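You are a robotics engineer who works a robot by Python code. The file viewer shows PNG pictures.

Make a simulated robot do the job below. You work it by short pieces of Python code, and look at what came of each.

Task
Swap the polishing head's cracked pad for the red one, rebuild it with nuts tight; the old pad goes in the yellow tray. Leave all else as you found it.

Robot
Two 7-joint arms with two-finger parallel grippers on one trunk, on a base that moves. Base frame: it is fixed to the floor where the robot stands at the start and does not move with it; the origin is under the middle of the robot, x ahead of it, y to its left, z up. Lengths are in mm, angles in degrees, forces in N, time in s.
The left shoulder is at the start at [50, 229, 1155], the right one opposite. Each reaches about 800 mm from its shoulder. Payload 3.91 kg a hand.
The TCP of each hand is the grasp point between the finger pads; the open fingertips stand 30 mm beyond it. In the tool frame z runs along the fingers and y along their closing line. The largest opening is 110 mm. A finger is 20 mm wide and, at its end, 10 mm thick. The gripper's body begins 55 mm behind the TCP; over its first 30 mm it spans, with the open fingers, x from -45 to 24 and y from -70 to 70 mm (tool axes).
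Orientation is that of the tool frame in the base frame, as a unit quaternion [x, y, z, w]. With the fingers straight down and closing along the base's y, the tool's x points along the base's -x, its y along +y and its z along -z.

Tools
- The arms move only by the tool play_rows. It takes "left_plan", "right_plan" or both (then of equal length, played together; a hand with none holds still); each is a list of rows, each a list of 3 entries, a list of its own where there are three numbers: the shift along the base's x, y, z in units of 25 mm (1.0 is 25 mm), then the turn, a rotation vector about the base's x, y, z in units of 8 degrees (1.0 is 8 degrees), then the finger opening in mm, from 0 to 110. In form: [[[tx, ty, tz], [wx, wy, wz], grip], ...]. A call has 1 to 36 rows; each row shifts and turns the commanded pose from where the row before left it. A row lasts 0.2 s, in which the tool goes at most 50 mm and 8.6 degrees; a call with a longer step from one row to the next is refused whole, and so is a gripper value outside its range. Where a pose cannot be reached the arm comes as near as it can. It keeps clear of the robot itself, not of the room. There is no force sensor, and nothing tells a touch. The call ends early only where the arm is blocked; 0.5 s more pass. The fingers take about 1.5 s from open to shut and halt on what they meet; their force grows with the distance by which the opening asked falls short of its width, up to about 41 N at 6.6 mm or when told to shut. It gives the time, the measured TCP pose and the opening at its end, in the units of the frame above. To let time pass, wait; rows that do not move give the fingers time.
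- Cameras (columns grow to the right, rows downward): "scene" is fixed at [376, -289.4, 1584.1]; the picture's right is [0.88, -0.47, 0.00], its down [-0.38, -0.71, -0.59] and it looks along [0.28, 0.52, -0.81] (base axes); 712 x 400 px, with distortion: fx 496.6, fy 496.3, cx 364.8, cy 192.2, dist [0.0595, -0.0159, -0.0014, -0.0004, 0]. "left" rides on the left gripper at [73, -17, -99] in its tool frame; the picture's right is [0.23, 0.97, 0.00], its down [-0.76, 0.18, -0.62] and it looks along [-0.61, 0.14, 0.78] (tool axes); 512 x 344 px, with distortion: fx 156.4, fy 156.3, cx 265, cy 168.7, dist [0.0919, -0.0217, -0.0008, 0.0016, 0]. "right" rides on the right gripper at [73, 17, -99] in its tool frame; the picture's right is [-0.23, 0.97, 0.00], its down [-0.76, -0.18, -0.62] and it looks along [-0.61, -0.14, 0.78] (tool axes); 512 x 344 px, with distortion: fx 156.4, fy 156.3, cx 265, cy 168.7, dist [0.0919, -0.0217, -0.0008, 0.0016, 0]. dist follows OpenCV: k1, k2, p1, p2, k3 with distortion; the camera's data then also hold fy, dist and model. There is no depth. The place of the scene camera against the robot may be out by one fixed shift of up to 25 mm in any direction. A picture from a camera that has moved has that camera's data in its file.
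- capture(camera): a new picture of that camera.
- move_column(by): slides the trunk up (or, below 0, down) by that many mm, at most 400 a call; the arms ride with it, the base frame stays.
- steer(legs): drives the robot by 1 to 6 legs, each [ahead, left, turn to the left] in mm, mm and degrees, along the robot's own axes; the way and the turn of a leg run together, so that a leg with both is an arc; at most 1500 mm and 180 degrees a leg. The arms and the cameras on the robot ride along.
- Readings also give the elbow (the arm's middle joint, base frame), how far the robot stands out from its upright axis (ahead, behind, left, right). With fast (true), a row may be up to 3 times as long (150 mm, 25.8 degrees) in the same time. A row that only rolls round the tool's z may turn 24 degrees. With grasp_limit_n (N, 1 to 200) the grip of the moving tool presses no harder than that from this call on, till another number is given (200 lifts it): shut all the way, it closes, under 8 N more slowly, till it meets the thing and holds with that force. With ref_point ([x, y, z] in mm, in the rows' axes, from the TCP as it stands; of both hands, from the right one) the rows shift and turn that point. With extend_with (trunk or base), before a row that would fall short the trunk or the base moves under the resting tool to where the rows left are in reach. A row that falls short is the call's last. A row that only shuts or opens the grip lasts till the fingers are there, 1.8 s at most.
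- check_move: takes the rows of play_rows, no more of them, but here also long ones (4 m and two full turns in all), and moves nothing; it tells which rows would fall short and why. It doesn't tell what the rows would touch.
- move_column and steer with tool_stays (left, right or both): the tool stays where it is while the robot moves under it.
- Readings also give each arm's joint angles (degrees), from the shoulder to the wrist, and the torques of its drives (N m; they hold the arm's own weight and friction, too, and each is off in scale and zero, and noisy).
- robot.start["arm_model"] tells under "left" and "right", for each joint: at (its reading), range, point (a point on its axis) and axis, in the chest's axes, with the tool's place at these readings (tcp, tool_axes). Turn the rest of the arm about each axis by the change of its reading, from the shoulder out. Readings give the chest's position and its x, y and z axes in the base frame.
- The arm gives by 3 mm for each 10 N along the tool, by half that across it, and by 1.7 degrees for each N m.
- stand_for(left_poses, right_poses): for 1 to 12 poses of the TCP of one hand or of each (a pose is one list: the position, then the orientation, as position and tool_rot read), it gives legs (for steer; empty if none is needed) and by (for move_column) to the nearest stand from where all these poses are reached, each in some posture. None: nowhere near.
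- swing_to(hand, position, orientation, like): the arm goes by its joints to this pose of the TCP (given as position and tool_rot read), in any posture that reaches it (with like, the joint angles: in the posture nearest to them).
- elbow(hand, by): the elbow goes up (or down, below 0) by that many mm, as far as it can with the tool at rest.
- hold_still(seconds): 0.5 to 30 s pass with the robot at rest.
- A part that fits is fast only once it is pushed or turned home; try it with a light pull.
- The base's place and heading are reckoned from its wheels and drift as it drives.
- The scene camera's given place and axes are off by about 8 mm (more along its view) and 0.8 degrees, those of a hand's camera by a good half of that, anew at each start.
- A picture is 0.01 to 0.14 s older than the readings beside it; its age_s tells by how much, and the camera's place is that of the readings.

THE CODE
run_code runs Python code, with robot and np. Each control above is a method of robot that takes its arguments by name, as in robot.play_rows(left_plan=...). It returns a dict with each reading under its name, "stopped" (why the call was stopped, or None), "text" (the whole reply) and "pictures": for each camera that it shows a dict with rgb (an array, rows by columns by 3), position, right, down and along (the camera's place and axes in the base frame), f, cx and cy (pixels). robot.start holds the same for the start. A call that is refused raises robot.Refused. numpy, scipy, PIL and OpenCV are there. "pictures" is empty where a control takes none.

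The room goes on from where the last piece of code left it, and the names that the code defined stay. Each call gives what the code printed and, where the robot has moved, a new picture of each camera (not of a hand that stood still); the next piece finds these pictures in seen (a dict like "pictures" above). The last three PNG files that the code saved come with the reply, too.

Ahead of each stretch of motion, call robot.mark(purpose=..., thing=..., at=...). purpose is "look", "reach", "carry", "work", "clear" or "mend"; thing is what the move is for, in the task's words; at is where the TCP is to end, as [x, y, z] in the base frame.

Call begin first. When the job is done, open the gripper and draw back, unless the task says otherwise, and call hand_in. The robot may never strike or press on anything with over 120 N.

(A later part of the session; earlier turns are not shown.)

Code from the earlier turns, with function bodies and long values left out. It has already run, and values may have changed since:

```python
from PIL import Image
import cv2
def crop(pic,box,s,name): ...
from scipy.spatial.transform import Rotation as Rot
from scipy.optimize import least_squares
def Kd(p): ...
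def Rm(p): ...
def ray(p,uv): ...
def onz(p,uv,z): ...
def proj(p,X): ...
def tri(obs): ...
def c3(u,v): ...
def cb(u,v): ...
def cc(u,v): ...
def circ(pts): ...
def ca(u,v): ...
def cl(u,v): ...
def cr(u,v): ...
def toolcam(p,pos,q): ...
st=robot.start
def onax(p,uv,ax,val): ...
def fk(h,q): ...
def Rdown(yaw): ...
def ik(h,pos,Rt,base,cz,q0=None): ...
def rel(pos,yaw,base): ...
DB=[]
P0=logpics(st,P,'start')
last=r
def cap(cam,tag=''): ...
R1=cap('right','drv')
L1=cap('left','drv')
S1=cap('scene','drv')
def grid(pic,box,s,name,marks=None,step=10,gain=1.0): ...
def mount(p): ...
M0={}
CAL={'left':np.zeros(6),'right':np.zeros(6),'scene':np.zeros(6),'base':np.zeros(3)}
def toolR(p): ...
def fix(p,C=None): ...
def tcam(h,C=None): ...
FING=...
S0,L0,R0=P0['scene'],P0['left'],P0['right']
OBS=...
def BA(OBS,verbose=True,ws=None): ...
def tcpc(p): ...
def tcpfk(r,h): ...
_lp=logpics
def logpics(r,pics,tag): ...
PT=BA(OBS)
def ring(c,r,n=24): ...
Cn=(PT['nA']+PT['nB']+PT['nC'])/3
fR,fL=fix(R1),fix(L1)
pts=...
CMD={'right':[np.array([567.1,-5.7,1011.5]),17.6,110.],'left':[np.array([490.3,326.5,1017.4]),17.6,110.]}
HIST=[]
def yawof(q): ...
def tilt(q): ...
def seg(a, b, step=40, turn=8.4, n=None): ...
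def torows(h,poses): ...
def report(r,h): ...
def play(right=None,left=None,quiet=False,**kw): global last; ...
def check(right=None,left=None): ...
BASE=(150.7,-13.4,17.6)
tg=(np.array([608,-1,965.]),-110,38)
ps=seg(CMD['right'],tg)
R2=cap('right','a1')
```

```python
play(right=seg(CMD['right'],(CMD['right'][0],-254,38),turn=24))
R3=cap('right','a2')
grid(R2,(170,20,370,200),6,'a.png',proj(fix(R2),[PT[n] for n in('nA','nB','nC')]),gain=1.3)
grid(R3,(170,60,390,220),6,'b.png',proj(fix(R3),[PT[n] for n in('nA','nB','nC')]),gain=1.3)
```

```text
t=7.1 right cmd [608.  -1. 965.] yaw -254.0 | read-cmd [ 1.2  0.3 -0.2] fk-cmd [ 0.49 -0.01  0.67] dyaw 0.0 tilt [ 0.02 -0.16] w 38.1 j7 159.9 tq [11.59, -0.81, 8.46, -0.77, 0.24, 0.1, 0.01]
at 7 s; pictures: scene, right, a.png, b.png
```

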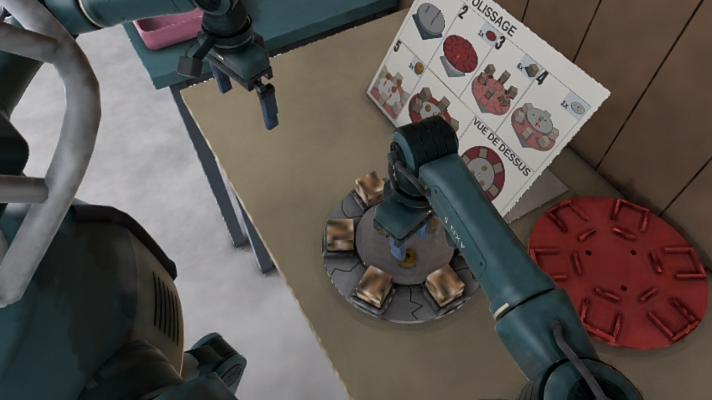

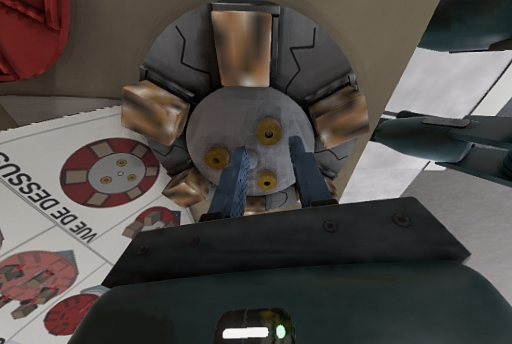

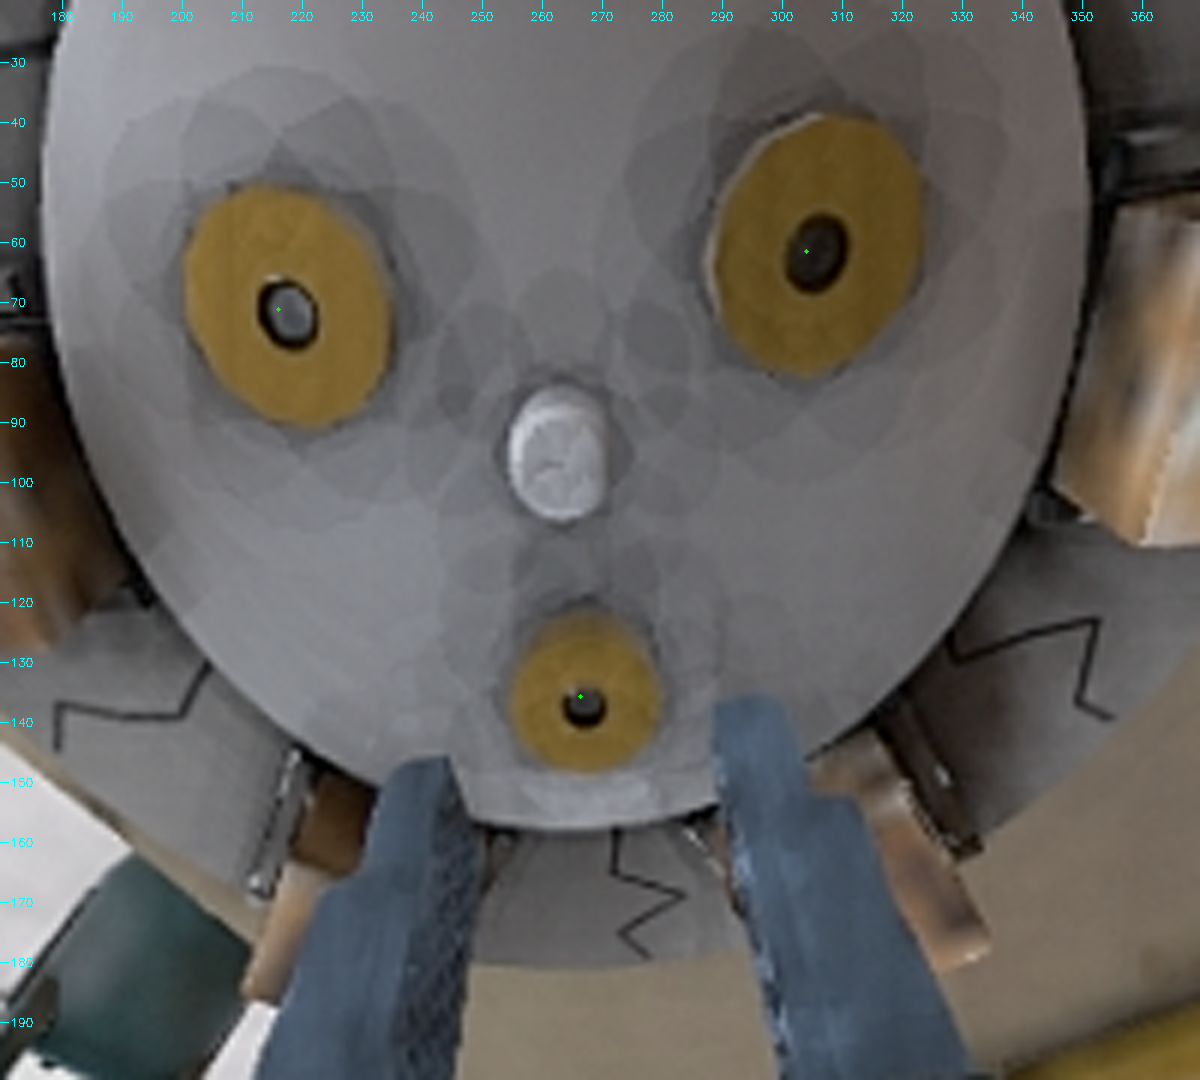

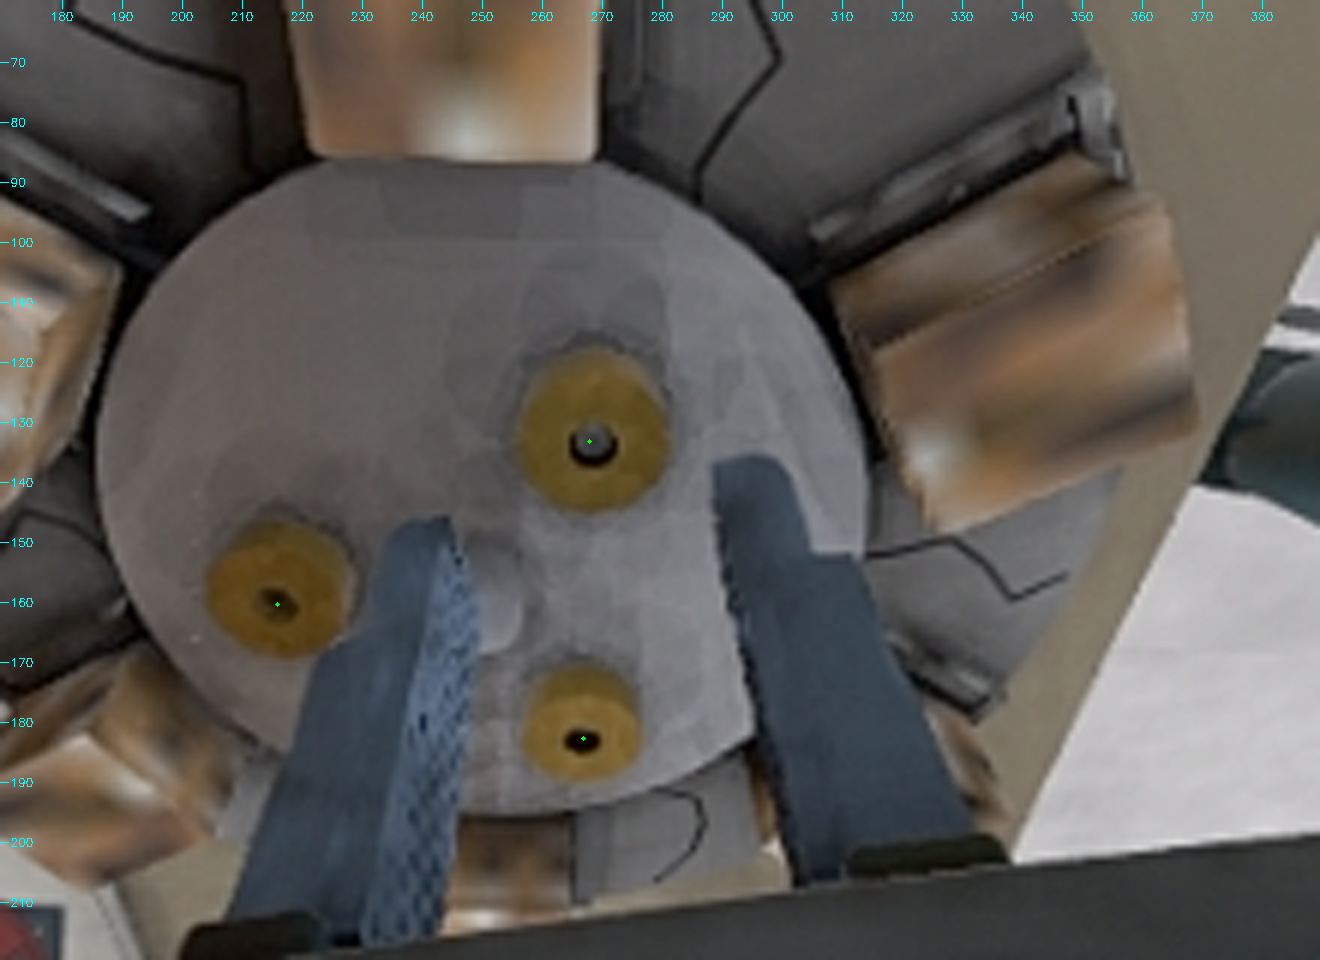

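```python
from scipy.sparse import lil_matrix
def logpics(r,pics,tag):
    o=_lp(r,pics,tag)
    for k,p in o.items():
        if k!='scene':
            p['tcp_read']=p['tcp'];p['tcp_c']=tcpc(p);p['tcp_fk']=tcpfk(r,k);p['cmd']=CMD[k][0].copy();p['yaw']=CMD[k][1]
            p['tcp']=(p['tcp_read']+p['tcp_c']+p['tcp_fk'])/3
    return o
for p,fkv in [(R0,[399.04,-118.54,1011.06]),(L0,[426.69,221.42,1016.98]),(R1,[567.03,-6.4,1011.25]),(L1,[490.65,326,1017.13]),(R2,HIST[0][5]),(R3,HIST[1][5])]:
    print(p['tcp_read'],tcpc(p),fkv,np.degrees(Rot.from_matrix(toolR(p)@Rot.from_quat(p['q']).as_matrix().T).as_rotvec()))
    p['tcp']=(p['tcp_read']+tcpc(p)+np.array(fkv))/3
_fix=fix
def fix(p,C=None,dp=None):
    d=_fix(p,C)
    dp=p.get('dp') if dp is None else dp
    if dp is not None:
        Q=Rot.from_rotvec(np.radians(dp[3:])).as_matrix()
        d['position']=p['tcp']+dp[:3]+Q@(d['position']-p['tcp'])
        for k in('right','down','along'): d[k]=Q@d[k]
    return d
def pj(pos,Rc,p,X):
    c=(np.atleast_2d(X)-pos)@Rc.T;x=c[:,0]/c[:,2];y=c[:,1]/c[:,2];r2=x*x+y*y;k1,k2,p1,p2,_=p['dist'];k=1+k1*r2+k2*r2*r2
    return np.c_[p['f']*(x*k+2*p1*x*y+p2*(r2+2*x*x))+p['cx'],p['fy']*(y*k+p1*(r2+2*y*y)+2*p2*x*y)+p['cy']]
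def proj(p,X): return pj(p['position'],np.array([p['right'],p['down'],p['along']]),p,np.array(X,float))
def BA(OBS,verbose=True):
    names=list(OBS);pics={}
    for i,n in enumerate(names):
        for p,uv in OBS[n]: pics.setdefault(id(p),[p,[],[]]);pics[id(p)][1].append(i);pics[id(p)][2].append(uv)
    pics=list(pics.values());hp=[e[0] for e in pics if e[0]['cam']!='scene'];hi={id(p):i for i,p in enumerate(hp)}
    X0=np.array([tri([(fix(p),uv) for p,uv in OBS[n]])[0] for n in names]);nd=6*len(hp)
    def un(x): return {'left':x[:6],'right':x[6:12],'scene':x[12:18],'base':x[18:21]},x[21:21+nd].reshape(-1,6),x[21+nd:].reshape(-1,3)
    def f(x,rep=False):
        C,D,X=un(x);res=[]
        for p,ii,uv in pics:
            e=proj(fix(p,C,D[hi[id(p)]] if id(p) in hi else None),X[ii])-np.array(uv);res.append(e.ravel()/0.35)
            if rep:
                bad=[(names[i],np.round(k,1).tolist()) for i,k in zip(ii,e) if np.abs(k).max()>0.8]
                print(p['cam'],p['tag'],'rms %.2f'%e.std(),bad,D[hi[id(p)]] if id(p) in hi else '')
        for h in ('left','right'):
            F=[k for k in FING if k[0]==h];e=proj(tcam(h,C),[k[1] for k in F])-np.array([k[2] for k in F]);res.append(e.ravel()/0.6)
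            if rep: print(h,np.round(e,1).tolist())
            res+=[C[h][:3]/3,C[h][3:]/0.4]
        res+=[C['scene'][:3]/12,C['scene'][3:]/0.7,C['base']/[3,3,.4],(D/[.35,.35,.35,.12,.12,.15]).ravel()]
        return np.concatenate(res)
    x0=np.r_[CAL['left'],CAL['right'],CAL['scene'],CAL['base'],np.ravel([p.get('dp',np.zeros(6)) for p in hp]),X0.ravel()]
    s=least_squares(f,x0,loss='soft_l1',f_scale=2,max_nfev=25)
    C,D,X=un(s.x)
    if verbose: f(s.x,True)
    for p,d in zip(hp,D): p['dp']=d
    print(C);CAL.update(C)
    out=dict(zip(names,X))
    if verbose:
        for n in out: print(n,out[n],end='; ')
    return out
OBS['nA']+=[(R2,(267.1,137.3)),(R3,(268.5,133.7))]
OBS['nB']+=[(R2,(217.6,72.0)),(R3,(266.8,183.0))]
OBS['nC']+=[(R2,(305.7,61.7)),(R3,(216.0,160.5))]
OBS['c1']+=[(R2,(179.3,137.1)),(R3,(338.6,159.2))]
OBS['c2']+=[(R2,(199.9,139.0)),(R3,(329.1,150))]
OBS['c3']+=[(R2,(273.2,175.2))]
OBS['c4']+=[(R2,(283.6,168.8))]
OBS['c5']+=[(R2,(272,165.2)),(R3,(299.1,69.5))]
OBS['c6']=[(R2,(352.4,123)),(R3,(209.9,73.5)),(S0,cb(997,677))]
OBS['knob']=[(R2,(262.3,97)),(R1,(289.2,160.3)),(S0,cb(605,455))]
FING+=[('right',(10,19.05,30),(288.5,136.6)),('right',(10,-19.05,30),(244.2,145.6))]
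PT=BA(OBS)
```

```text
[ 399.2 -119.6 1012.2] [ 398.91 -118.65 1010.78] [399.04, -118.54, 1011.06] [-0.03 -0.    0.  ]
[ 427.1  221.2 1018.2] [ 427.02  221.38 1017.43] [426.69, 221.42, 1016.98] [ 0.05 -0.01  0.  ]
[ 567.5   -5.3 1012.7] [ 566.93   -5.51 1011.79] [567.03, -6.4, 1011.25] [ 0.03  0.01 -0.  ]
[ 490.9  326.2 1018.8] [ 489.47  327.32 1017.17] [490.65, 326, 1017.13] [-0.05 -0.   -0.  ]
[609.1  -0.9 966. ] [609.76  -0.6  965.95] [609.38  -0.9  966.47] [ 0.   -0.06  0.29]
[609.2  -0.7 964.8] [607.92   0.29 965.53] [608.49  -1.01 965.67] [ 0.11 -0.09  0.02]
right drv rms 0.22 [] [ 0.11  0.17 -0.13  0.   -0.05  0.03]
scene start rms 1.37 [('c6', [-6.8, -0.8])] 
left start rms 0.34 [] [ 0.05 -0.2   0.2  -0.12 -0.03 -0.03]
right a1 rms 2.16 [('c6', [-9.9, -0.1])] [-0.17  0.12 -0.5   0.02  0.05 -0.05]
right a2 rms 4.00 [('c6', [-15.4, -0.7])] [ 0.06 -0.5   0.28 -0.12 -0.09 -0.02]
left drv rms 0.26 [] [-0.03  0.13 -0.07  0.06  0.01  0.09]
right start rms 0.54 [('c5', [1.3, -0.5])] [-0.01  0.19  0.17  0.16 -0.03  0.05]
left [[-0.1, 0.0], [0.3, -0.6], [0.1, -0.5], [-0.2, 0.7]]
right [[-0.2, -0.3], [-0.0, 0.3], [-0.0, 0.1], [0.5, 1.1], [-1.5, 0.4], [0.5, -0.3]]
{'left': array([ 4.19, -3.39, -3.44,  0.22,  0.29,  0.51]), 'right': array([ 1.42, -2.56,  4.79, -0.32, -0.09,  0.72]), 'scene': array([  6.05,  -8.92, -13.53,   0.  ,   0.39,  -0.04]), 'base': array([ 2.55, -0.21, -0.23])}
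nA [607.54  -2.55 903.52]; nB [604.24  69.56 903.7 ]; nC [668.27  36.2  904.2 ]; c1 [505.44  44.58 874.43]; c2 [524.76  29.58 874.6 ]; c3 [573.18 -74.49 875.1 ]; c4 [592.75 -71.96 874.64]; c5 [581.89 -57.47 874.91]; b152a [526.31 107.68 914.71]; b152b [561.18  89.75 914.74]; tray [ 749.74 -242.77  854.43]; c6 [684.51 -47.99 875.25]; knob [626.02  34.63 908.44];
at 7 s; pictures: none, as the robot has not moved
```

```python
OBS['c6']=[(R2,(352.4,123)),(S0,cb(997,677))]
PT=BA(OBS,False);print(PT['nA'],PT['nB'],PT['nC'])
CMD['right'][0]=CMD['right'][0]+[0.9,0.2,0.7]   # book-keeping: where the commanded pose really is
A=PT['nA'][:2].copy()
def go(h,*wps,step=40,turn=8.4):
    out=[];a=CMD[h]
    for w in wps:
        w=list(w);o=w[3] if len(w)>3 else {}
        b=(np.array(a[0] if w[0] is None else w[0],float),a[1] if w[1] is None else w[1],a[2] if w[2] is None else w[2])
        out+=seg(a,b,**{'step':step,'turn':turn,**o});a=b
    return out
def grip(h,w,**kw): return play(**{h:[(CMD[h][0].copy(),CMD[h][1],w)]},**kw)
play(right=go('right',([*A,935],None,36,dict(step=18)),([*A,923.5],None,36,dict(step=7))))
R4=cap('right','a3')
robot.mark(purpose='work',thing='near nut',at=[*A,925])
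grip('right',0)
R5=cap('right','a4')
a=grid(R4,(225,110,315,200),7,None,gain=1.3);b=grid(R5,(225,110,315,200),7,None,gain=1.3)
Image.fromarray(np.hstack([a,b])).save('a.png')
```

```text
{'left': array([ 4.08, -3.59, -3.6 ,  0.18,  0.22,  0.52]), 'right': array([ 1.56, -2.84,  4.98, -0.26, -0.2 ,  0.7 ]), 'scene': array([ 1.27, -1.93, -7.66,  0.47, -0.17, -0.01]), 'base': array([ 2.53, -0.56, -0.25])}
[607.6   -2.6  903.64] [604.31  69.49 903.77] [668.33  36.17 904.21]
t=8.4 right cmd [607.6  -2.6 923.5] yaw -254.0 | read-cmd [-0.8  0.9 -2. ] fk-cmd [-0.43  0.83 -1.53] dyaw -0.1 tilt [ 0.02 -0.16] w 35.8 j7 159.9 tq [11.5, 0.09, 7.88, 0.1, 0.22, 0.0, 0.03] 
t=8.9 right cmd [607.6  -2.6 923.5] yaw -254.0 | read-cmd [-0.8  0.9 -2. ] fk-cmd [-0.04  0.95 -0.85] dyaw -0.1 tilt [ 0.02 -0.16] w 26.3 j7 159.9 tq [11.41, 0.3, 7.74, 0.0, 0.15, 0.05, 0.01]
at 9 s; pictures: scene, right, a.png
```

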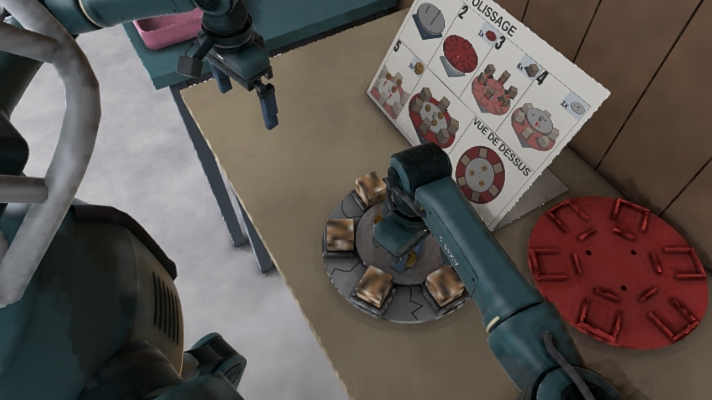

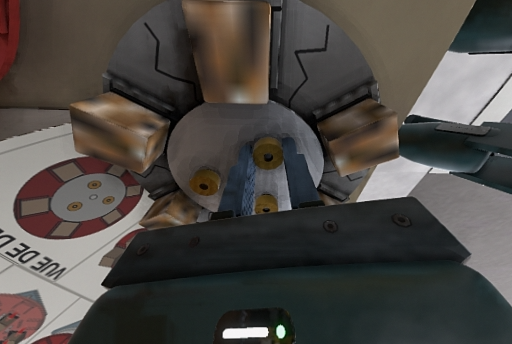

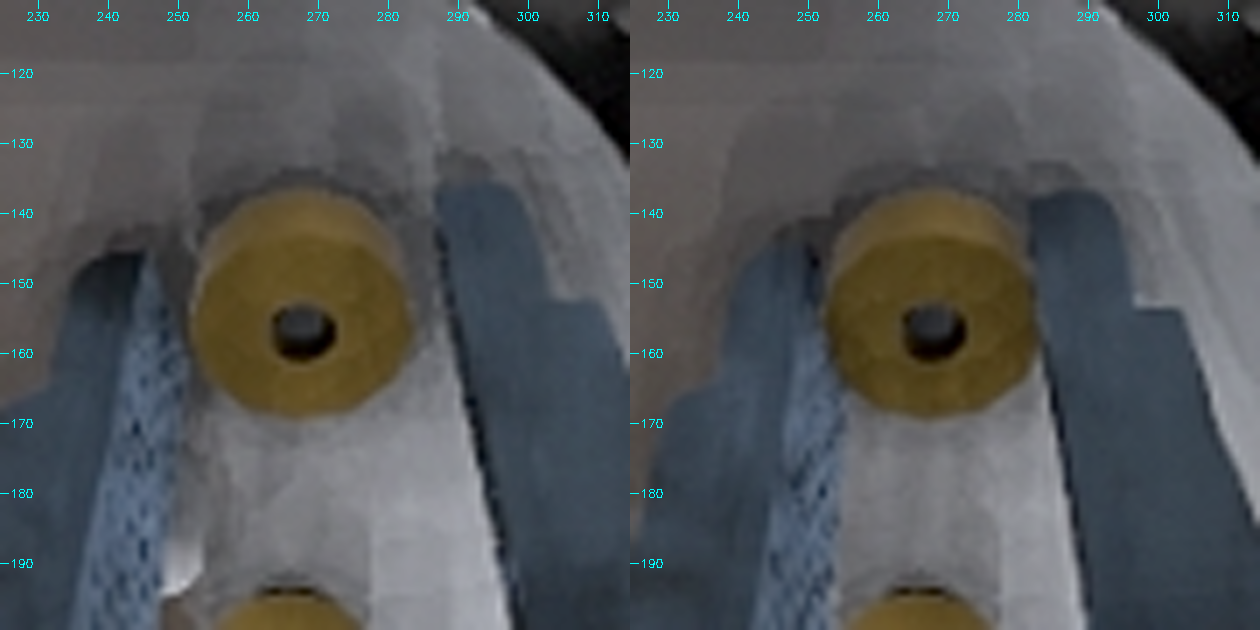

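```python
play(right=go('right',([*A,923.7],-230,0,dict(turn=12)),([*A,925.5],66,0,dict(turn=23))))
R6=cap('right','a5')
a=grid(R5,(225,110,315,200),7,None,gain=1.3);b=grid(R6,(225,110,315,200),7,None,gain=1.3)
Image.fromarray(np.hstack([a,b])).save('a.png')
```

```text
t=12.4 right cmd [607.6  -2.6 925.5] yaw 66.0 | read-cmd [ 0.6  1.4 -2.9] fk-cmd [ 0.48  0.88 -2.07] dyaw 0.4 tilt [0.19 0.13] w 25.0 j7 -160.4 tq [12.46, 0.92, 9.36, -0.07, 0.33, 0.36, -0.08]
at 12 s; pictures: scene, right, a.png
```

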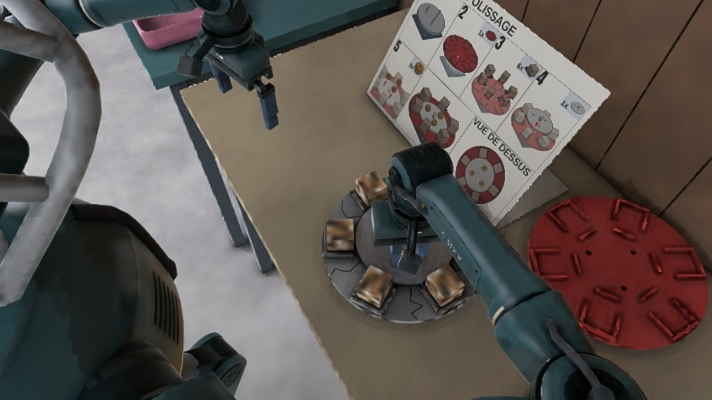

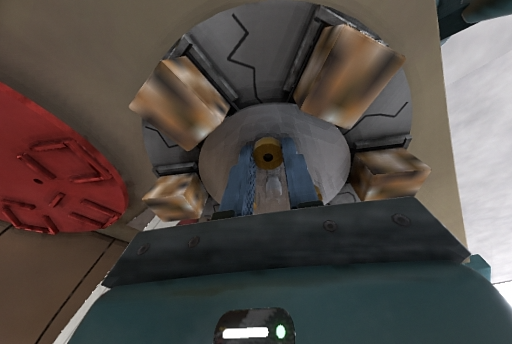

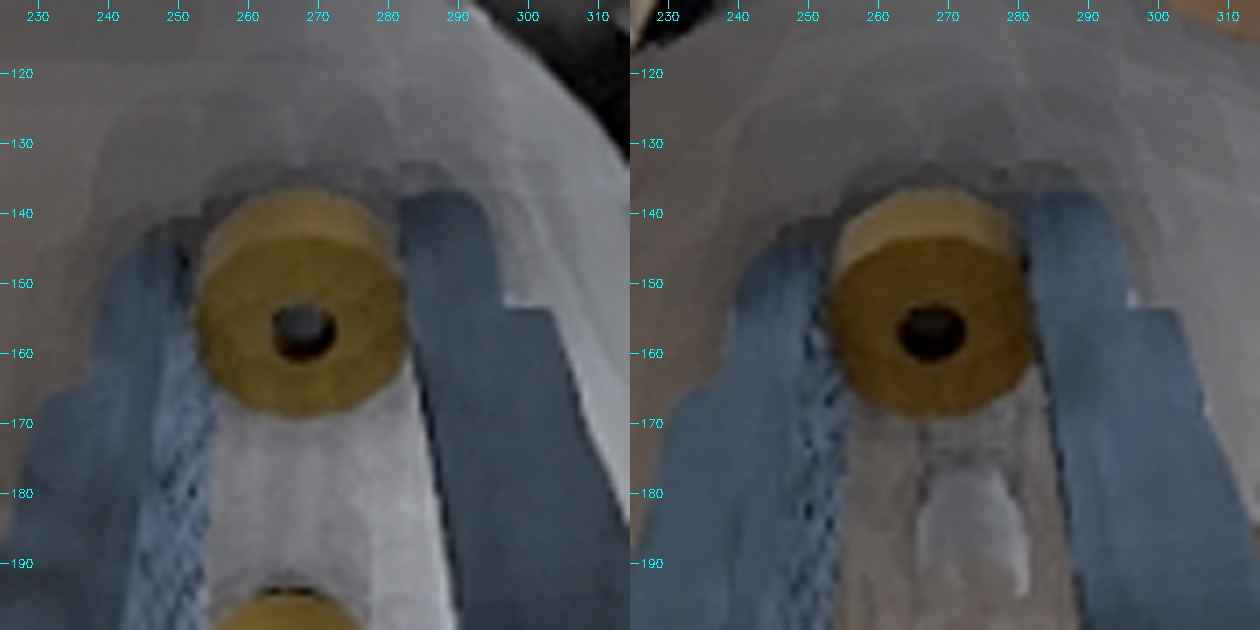

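```python
def stroke(h,xy,y0,y1,z0,z1,wopen=33,tag='',**kw):
    c=CMD[h]
    ps=[(c[0].copy(),c[1],wopen)]
    ps+=seg(ps[-1],(np.array([*xy,z0]),y0,wopen),turn=23.7)
    ps+=[(ps[-1][0],y0,wopen),(ps[-1][0],y0,0)]
    ps+=seg(ps[-1],(np.array([*xy,z1]),y1,0),turn=23.7)
    play(**{h:ps},**kw)
    return cap(h,tag)
def zoom(pics,box=(240,125,295,180),s=8,name='a.png',gain=1.5):
    Image.fromarray(np.hstack([grid(p,box,s,None,gain=gain) for p in pics])).save(name)
R7=stroke('right',A-[0.2,0.6],-258,72,925.0,926.5,tag='a6')
zoom([R5,R6,R7],gain=2)
```

```text
t=19.7 right cmd [607.4  -3.2 926.5] yaw 72.0 | read-cmd [ 0.2  0.5 -1.6] fk-cmd [ 0.66  1.77 -1.35] dyaw 0.2 tilt [-0.16  0.03] w 25.0 j7 -166.3 tq [11.41, 0.39, 7.54, -0.25, 0.49, 0.48, -0.08]
at 20 s; pictures: scene, right, a.png
```

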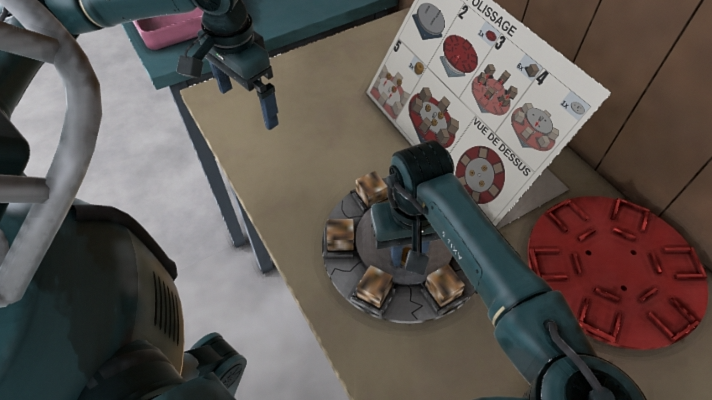

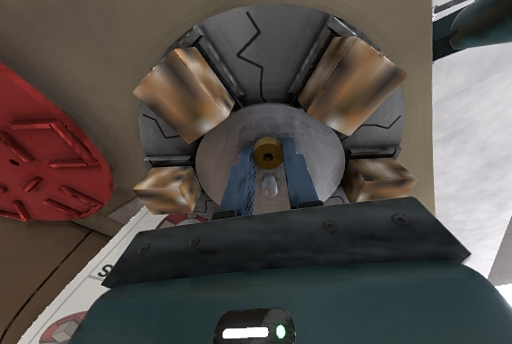

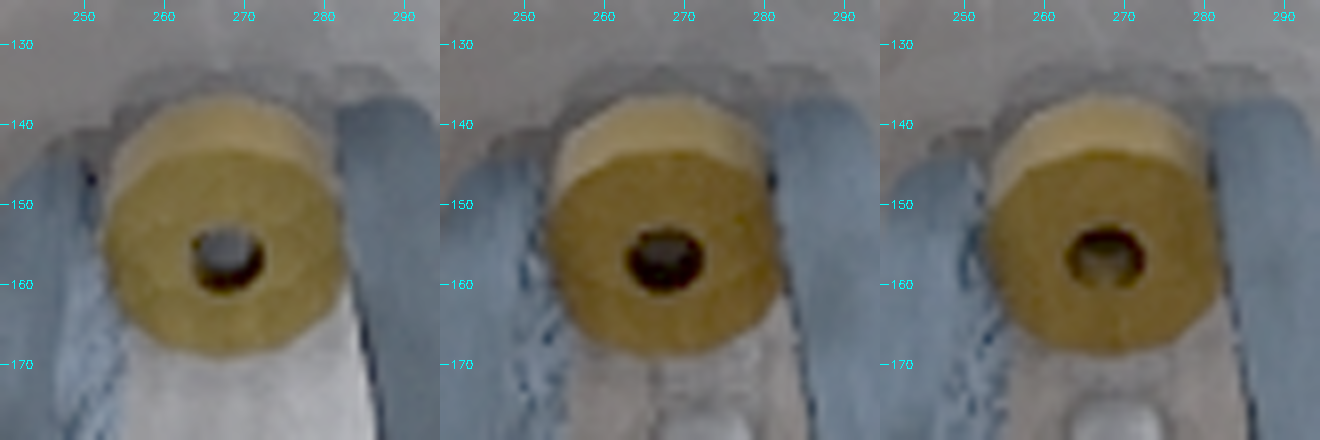

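```python
from scipy.ndimage import map_coordinates,gaussian_filter
def ortho(p,z,c,half,res=0.5,name=None,gain=1.4):
    f=fix(p) if 'cam' in p else p
    n=int(2*half/res);a=(np.arange(n)-n/2+.5)*res
    X,Y=np.meshgrid(c[0]-a,c[1]-a,indexing='ij')   # up = +x, left = +y
    W=np.c_[X.ravel(),Y.ravel(),np.full(X.size,z)]
    uv=proj(f,W).astype(np.float32)
    cz=(W-f['position'])@f['along'];rr=np.linalg.norm(W-f['position'],axis=1)
    uv[cz<0.42*rr]=-10
    im=cv2.remap(np.ascontiguousarray(p['rgb']),uv[:,0].reshape(n,n),uv[:,1].reshape(n,n),cv2.INTER_CUBIC)
    im=np.clip(255*(im/255.)**(1/gain),0,255).astype(np.uint8)
    if name: Image.fromarray(im).save(name)
    return im
HC=(PT['nA']+PT['nB']+PT['nC'])/3;print(HC)
for p in (R4,R5,R6,R7): print(p['tag'],p['tcp_read'],p['tcp_c'],p['tcp_fk'],p['tcp'])
a=grid(R6,(180,0,330,120),5,None);b=grid(R7,(180,0,330,120),5,None)
Image.fromarray(np.hstack([a,b])).save('a.png')
Image.fromarray(np.hstack([ortho(p,874.7,HC,150,.5) for p in (R1,R3)])).save('b.png')
Image.fromarray(np.hstack([ortho(p,874.7,HC,150,.5) for p in (R6,R7)])).save('c.png')
```

```text
[626.74  34.35 903.87]
a3 [606.8  -1.7 921.5] [607.17  -2.97 922.45] [607.17  -1.77 921.97] [607.05  -2.15 921.97]
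a4 [606.8  -1.7 921.5] [607.26  -2.96 922.45] [607.56  -1.65 922.65] [607.2  -2.1 922.2]
a5 [608.2  -1.2 922.6] [609.16  -1.04 923.54] [608.07  -1.72 923.43] [608.48  -1.32 923.19]
a6 [607.6  -2.7 924.9] [607.93  -2.05 924.55] [608.06  -1.43 925.15] [607.86  -2.06 924.87]
at 20 s; pictures: a.png, b.png, c.png
```

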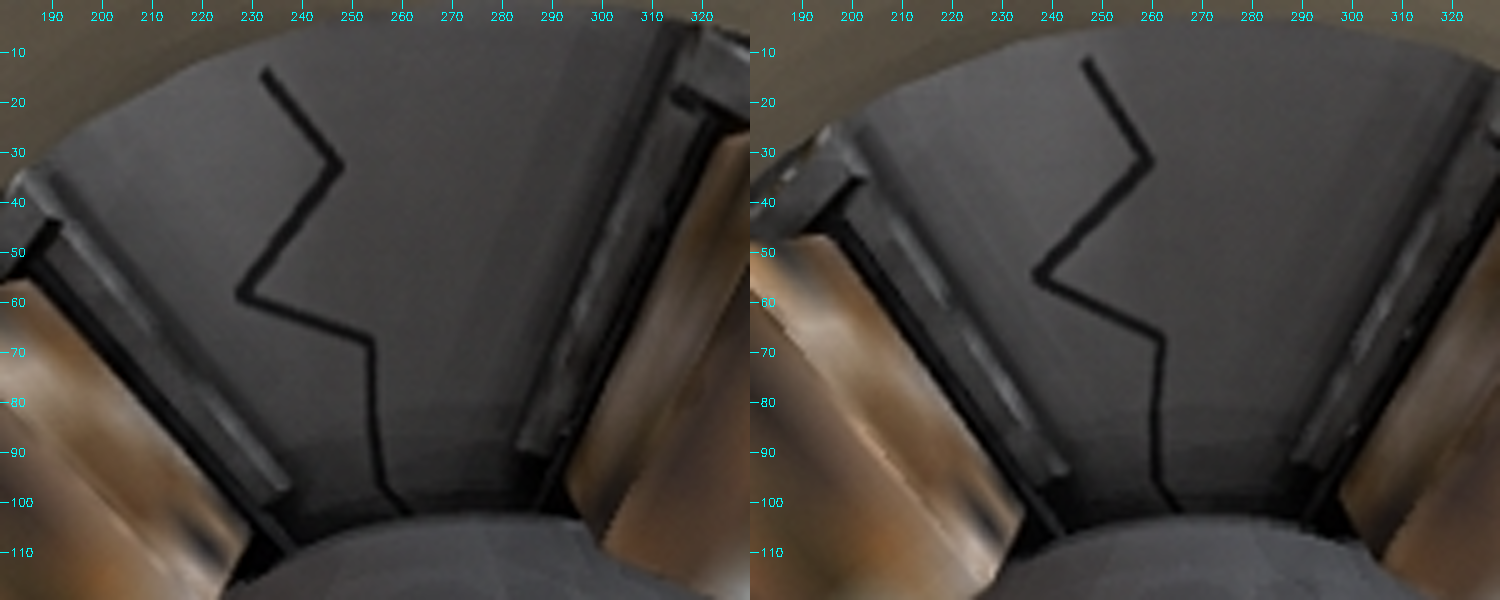

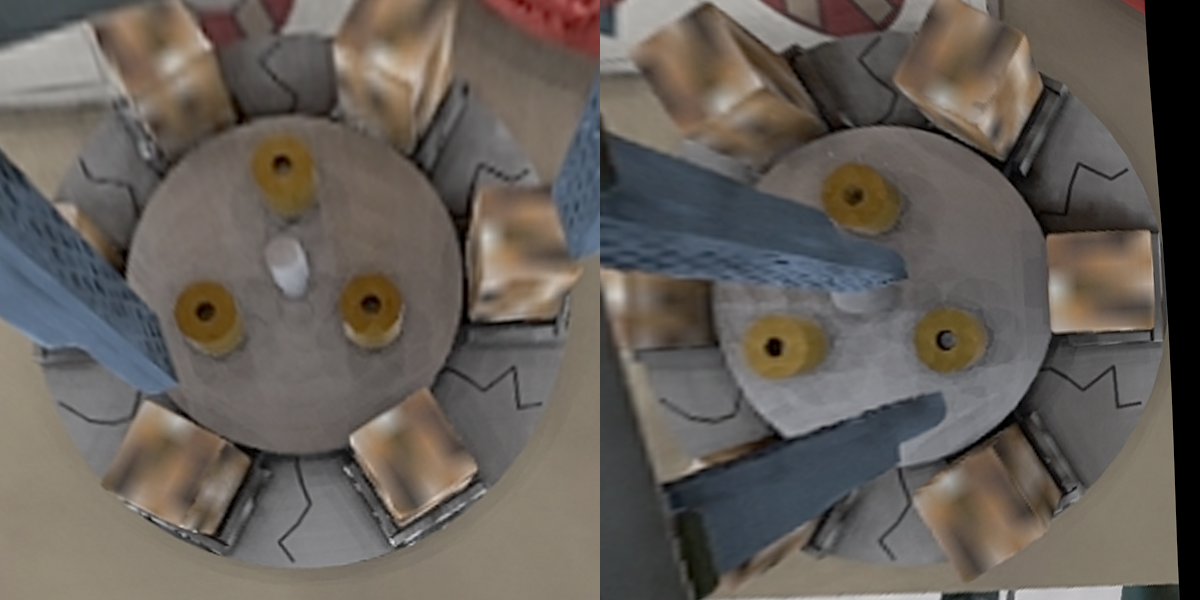

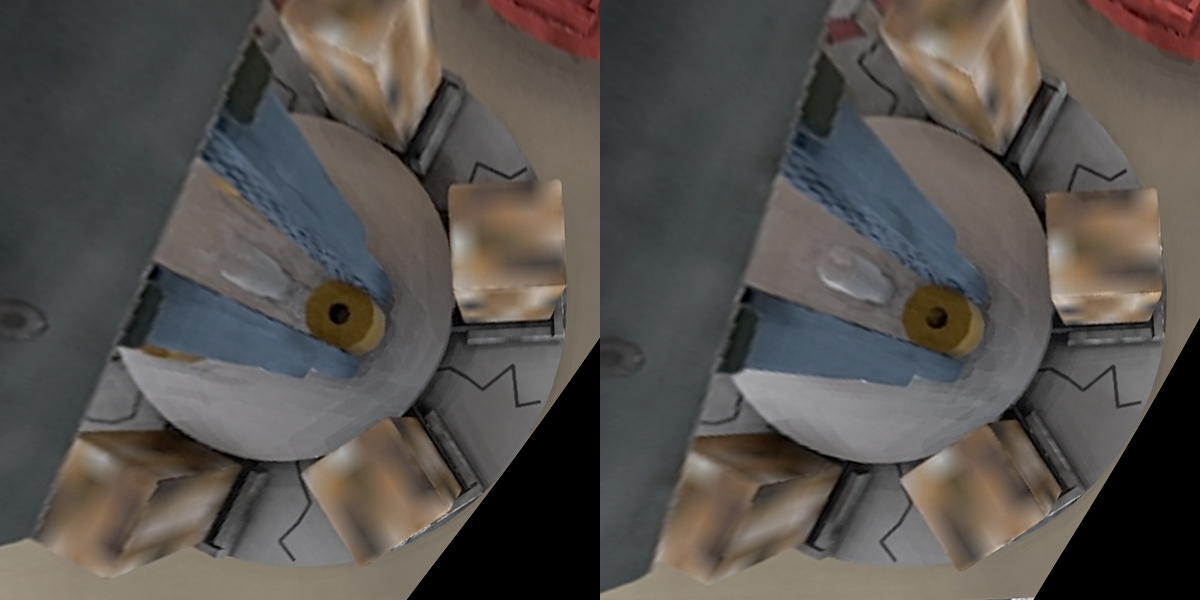

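```python
CMD['right'][0]=CMD['right'][0]+[0.2,0.6,-1.3]   # book-keeping again, from the last four readings
zg=925.0
for k in range(2):
    p=stroke('right',A,-258,72,zg,zg+1.35+2.5,tag='a%d'%(7+k))
    print('pose',p['tcp'],'lag',p['tcp'][2]-CMD['right'][0][2])
    zoom([R5,R7,p],gain=2)
    if p['tcp'][2]-CMD['right'][0][2]>-1.0: break
    zg+=1.35
```

```text
t=27.0 right cmd [607.6   -2.6  928.85] yaw 72.0 | read-cmd [ 0.3  -0.4  -1.45] fk-cmd [-0.26 -0.38 -2.39] dyaw 0.0 tilt [0. 0.] w 26.7 j7 -165.9 tq [13.31, 0.86, 10.58, -0.06, 0.45, 0.5, -0.09] 
pose [607.54  -3.21 927.13] lag -1.7169522922345095
t=34.4 right cmd [607.6  -2.6 930.2] yaw 72.0 | read-cmd [0.1 1.1 1. ] fk-cmd [-1.52 -0.35  0.6 ] dyaw 0.3 tilt [0. 0.] w 26.7 j7 -166.3 tq [11.12, 0.22, 8.21, -1.07, 0.24, -0.07, -0.07] 
pose [607.33  -2.72 931.13] lag 0.9284545823389863
at 34 s; pictures: scene, right, a.png
```

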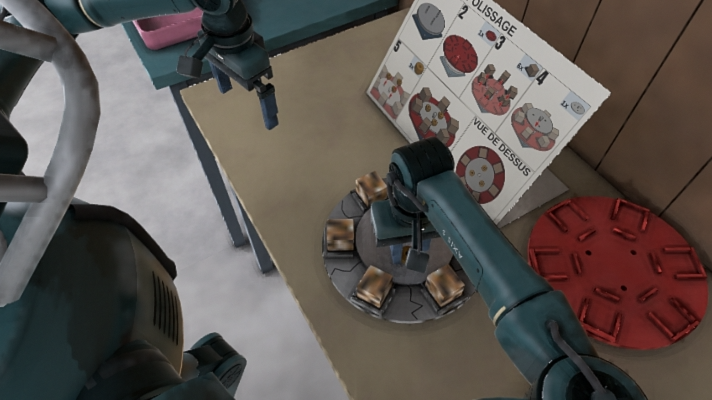

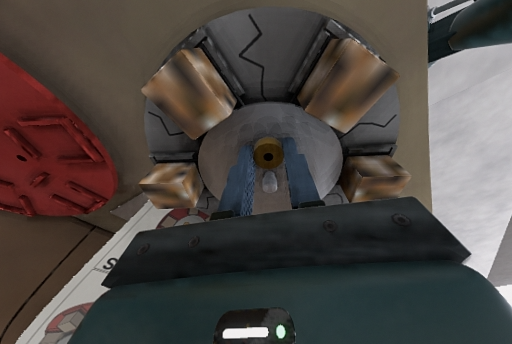

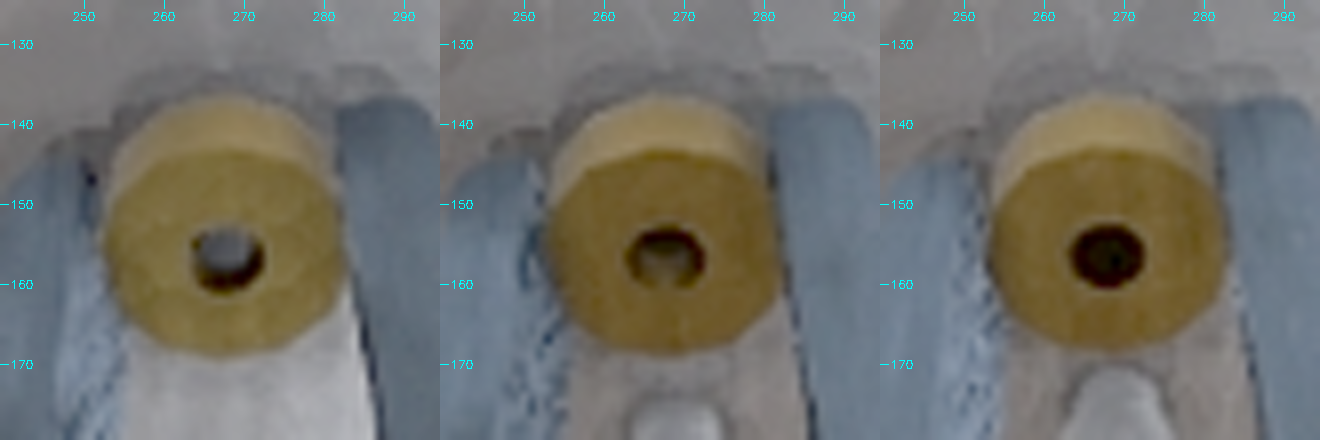

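```python
R8=p
def edge_pts(p,segs):
    # strongest colour step along each short pixel segment
    out=[];im=p['rgb'].astype(float)
    for a,b in segs:
        t=np.linspace(0,1,121);uv=np.outer(1-t,a)+np.outer(t,b)
        pr=np.array([map_coordinates(im[...,c],[uv[:,1],uv[:,0]],order=1) for c in range(3)])
        g=np.linalg.norm(np.gradient(gaussian_filter(pr,(0,3)),axis=1),axis=0);k=g[6:-6].argmax()+6;out.append(uv[k])
    return out
eR3=edge_pts(R3,[((405,50),(430,55)),((385,85),(410,92)),((365,122),(390,130)),((345,170),(365,178))])
eL1=edge_pts(L1,[((250,40),(262,22)),((300,72),(312,54)),((225,20),(237,2))])
eR8=edge_pts(R8,[((418,30),(442,30)),((418,90),(442,90)),((418,150),(442,150)),((420,185),(444,185))])
for z in (820,826,832):
    print(z)
    for p_,e in ((R3,eR3),(L1,eL1),(R8,eR8)): print('  ',[onz(fix(p_),uv,z)[:2] for uv in e])
    print('  S',[onz(fix(S1),uv,z)[:2] for uv in edge_pts(S1,[((215,190),(235,180)),((275,300),(300,290)),((325,380),(350,370))])])
Image.fromarray(np.hstack([ortho(p_,828,(640,-200),300,1) for p_ in (R1,S0)])).save('a.png')
for xy in [(490,-120),(490,-160),(490,-200),(570,-170),(645,-170),(720,-170)]:
    print(xy,ik('right',[*xy,860],Rdown(72),BASE,1154.5,last['right_joint angles']))
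```

```text
820
   [array([444.81, -72.41]), array([443.42, -35.59]), array([440.86,  15.38]), array([437.89, 109.51])]
   [array([427.34, 265.91]), array([422.76, 349.92]), array([428.99, 228.48])]
   [array([440.65,   2.96]), array([438.34,  63.02]), array([434.44, 156.19]), array([430.99, 237.45])]
  S [array([409.9 , 324.05]), array([433.71,  62.84]), array([444.02, -88.17])]
826
   [array([449.08, -72.52]), array([447.73, -36.63]), array([445.23,  13.07]), array([442.34, 104.83])]
   [array([427.25, 266.25]), array([422.76, 348.58]), array([428.87, 229.57])]
   [array([444.46,   0.82]), array([442.21,  59.12]), array([438.43, 149.56]), array([435.08, 228.44])]
  S [array([409.64, 319.17]), array([433.26,  60.03]), array([443.49, -89.79])]
832
   [array([453.36, -72.63]), array([452.03, -37.66]), array([449.61,  10.75]), array([446.79, 100.15])]
   [array([427.16, 266.6 ]), array([422.76, 347.24]), array([428.74, 230.66])]
   [array([448.27,  -1.31]), array([446.09,  55.23]), array([442.42, 142.93]), array([439.17, 219.43])]
  S [array([409.38, 314.29]), array([432.81,  57.22]), array([442.97, -91.4 ])]
(490, -120) (array([  78.97,   60.06, -103.52,  136.37, -110.85,   78.44, -155.29]), np.float64(0.0001833562268039529))
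(490, -160) (array([  78.3 ,   69.79, -103.9 ,  138.83, -111.82,   77.07, -162.36]), np.float64(0.00021639779239938524))
(490, -200) (array([  77.65,   79.6 , -104.13,  140.04, -112.11,   75.25, -170.79]), np.float64(0.0002473490756365682))
(570, -170) (array([  80.25,   68.33, -100.63,  123.69, -104.26,   75.8 , -176.93]), np.float64(0.00015286638661293303))
(645, -170) (array([  81.03,   62.39,  -98.27,  107.2 ,  -98.99,   75.82, -188.17]), np.float64(9.151183261550288e-05))
(720, -170) (array([  81.04,   54.45,  -96.09,   88.03,  -94.87,   76.48, -199.97]), np.float64(4.879008194955343e-05))
at 34 s; pictures: a.png
```

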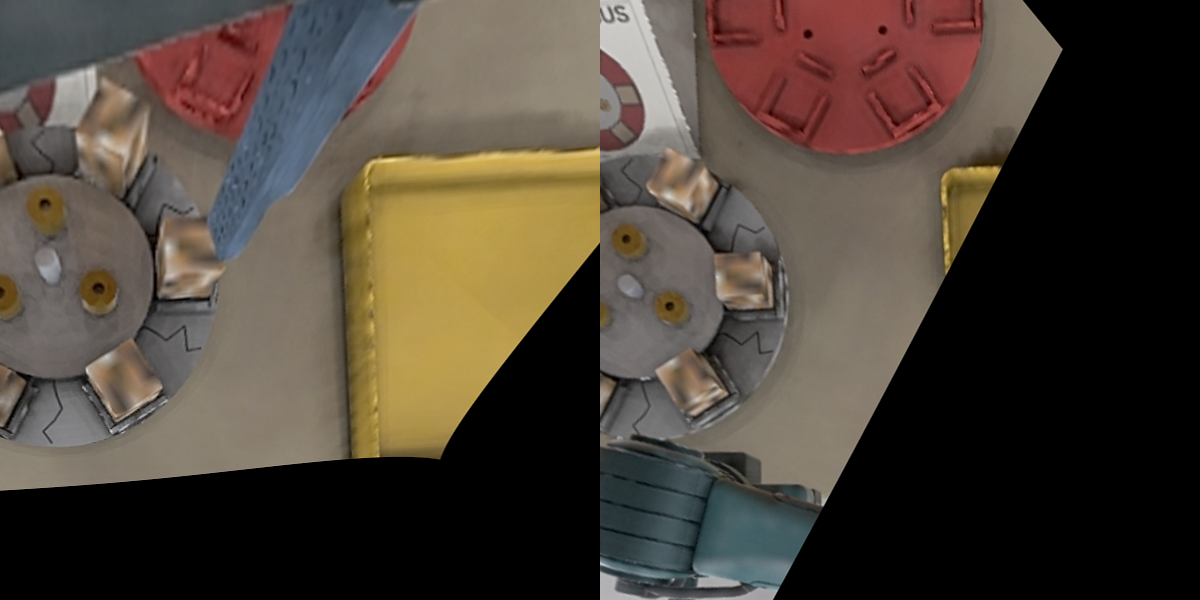

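```python
Image.fromarray(np.vstack([np.hstack([ortho(p_,816,(870,-50),200,.7) for p_ in (R3,S0)]),np.hstack([ortho(p_,816,(870,-50),200,.7) for p_ in (R4,R8)])])).save('a.png')
Image.fromarray(np.hstack([ortho(p_,816,(700,250),220,1) for p_ in (R1,L1,S0)])).save('b.png')
```

```text
at 34 s; pictures: a.png, b.png
```

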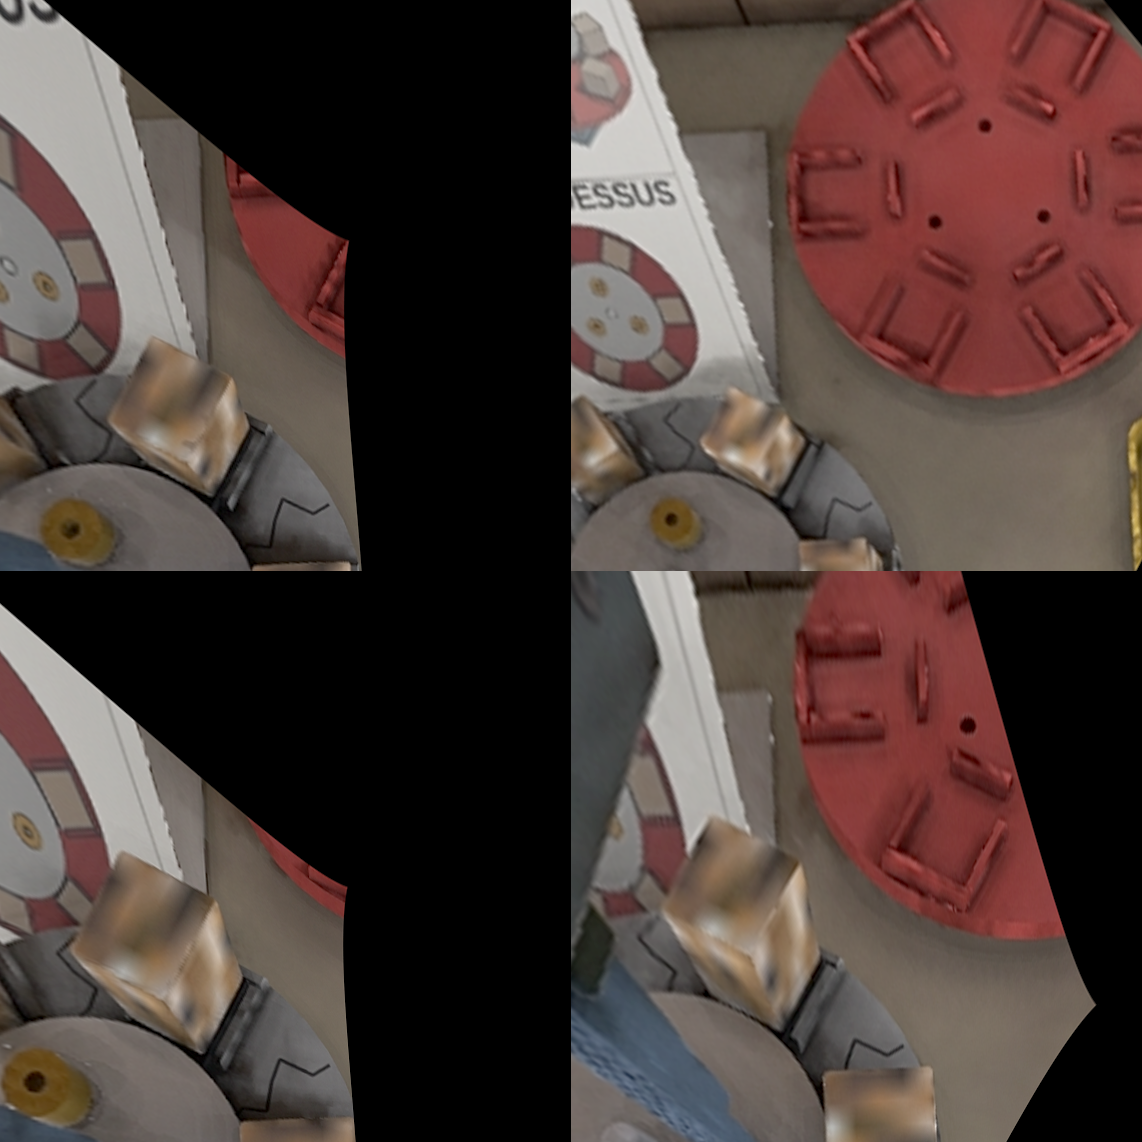

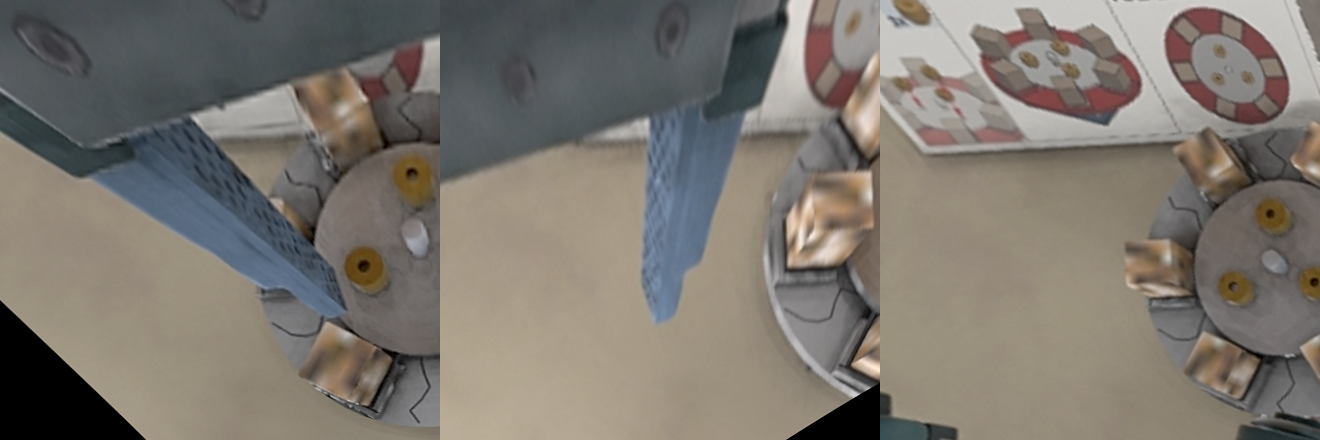

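```python
def spline_path(h,pts,yaw=None,g=None,step=38,turn=20,r=25,slow0=None,slow1=None,yspan=(0,1)):
    # polyline with rounded corners, sampled with eased speed; yaw and grip blend over the part yspan of the way
    c=CMD[h] if isinstance(h,str) else h
    Pn=[np.array(c[0],float)]+[np.array(p,float) for p in pts];D=[Pn[0]]
    for i in range(1,len(Pn)-1):
        a,b,d=Pn[i-1:i+2];la,lb=np.linalg.norm(a-b),np.linalg.norm(d-b)
        ra,rb=min(r,la*.5),min(r,lb*.5);p0=b+(a-b)/la*ra;p1=b+(d-b)/lb*rb
        for t in np.linspace(0,1,9): D.append((1-t)**2*p0+2*t*(1-t)*b+t*t*p1)
    D.append(Pn[-1]);D=np.array(D);s=np.r_[0,np.cumsum(np.linalg.norm(np.diff(D,axis=0),axis=1))];Lh=s[-1]
    y0,g0=c[1],c[2];y1=y0 if yaw is None else yaw;g1=g0 if g is None else g
    sa,sb=(yspan[0]*Lh,yspan[1]*Lh) if yspan[1]<=1 and yspan[1]>0 else (yspan[0],Lh+yspan[1])
    ss=np.linspace(0,Lh,600);v=np.full(600,float(step))
    if y1!=y0: v[(ss>=sa-1)&(ss<=sb+1)]=min(step,turn*(sb-sa)/abs(y1-y0))
    if slow0: v=np.minimum(v,slow0+0.8*ss)
    if slow1: v=np.minimum(v,slow1+0.8*(Lh-ss))
    T=np.r_[0,np.cumsum(np.diff(ss)/((v[1:]+v[:-1])/2))];n=max(1,int(np.ceil(T[-1])));sk=np.interp(np.arange(1,n+1)/n*T[-1],T,ss)
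    out=[]
    for k in sk:
        f=np.clip((k-sa)/(sb-sa),0,1)
        out.append((np.array([np.interp(k,s,D[:,i]) for i in range(3)]),y0+(y1-y0)*f,g0+(g1-g0)*f))
    out[-1]=(Pn[-1],y1,g1)
    return out
NUT={'A':dict(xy=A.copy(),yaw=72,park=np.array([497.,-125]),pyaw=62,pic=R8)}
pk=NUT['A']['park']
ps=spline_path('right',[[*A,975],[*pk,975],[*pk,866]],yaw=62,slow0=6,slow1=10,yspan=(30,-60))
check(right=ps)
robot.mark(purpose='carry',thing='near nut',at=[*pk,846])
play(right=ps)
R9=cap('right','pa')
```

```text
every row is in reach
t=36.8 right cmd [ 497. -125.  866.] yaw 62.0 | read-cmd [-1.   1.4  3.6] fk-cmd [-1.48  0.97  3.55] dyaw 0.1 tilt [ 0.31 -0.08] w 26.7 j7 -147.2 tq [8.01, 0.77, 6.44, 0.55, 0.21, 0.0, -0.03]
at 37 s; pictures: scene, right
```

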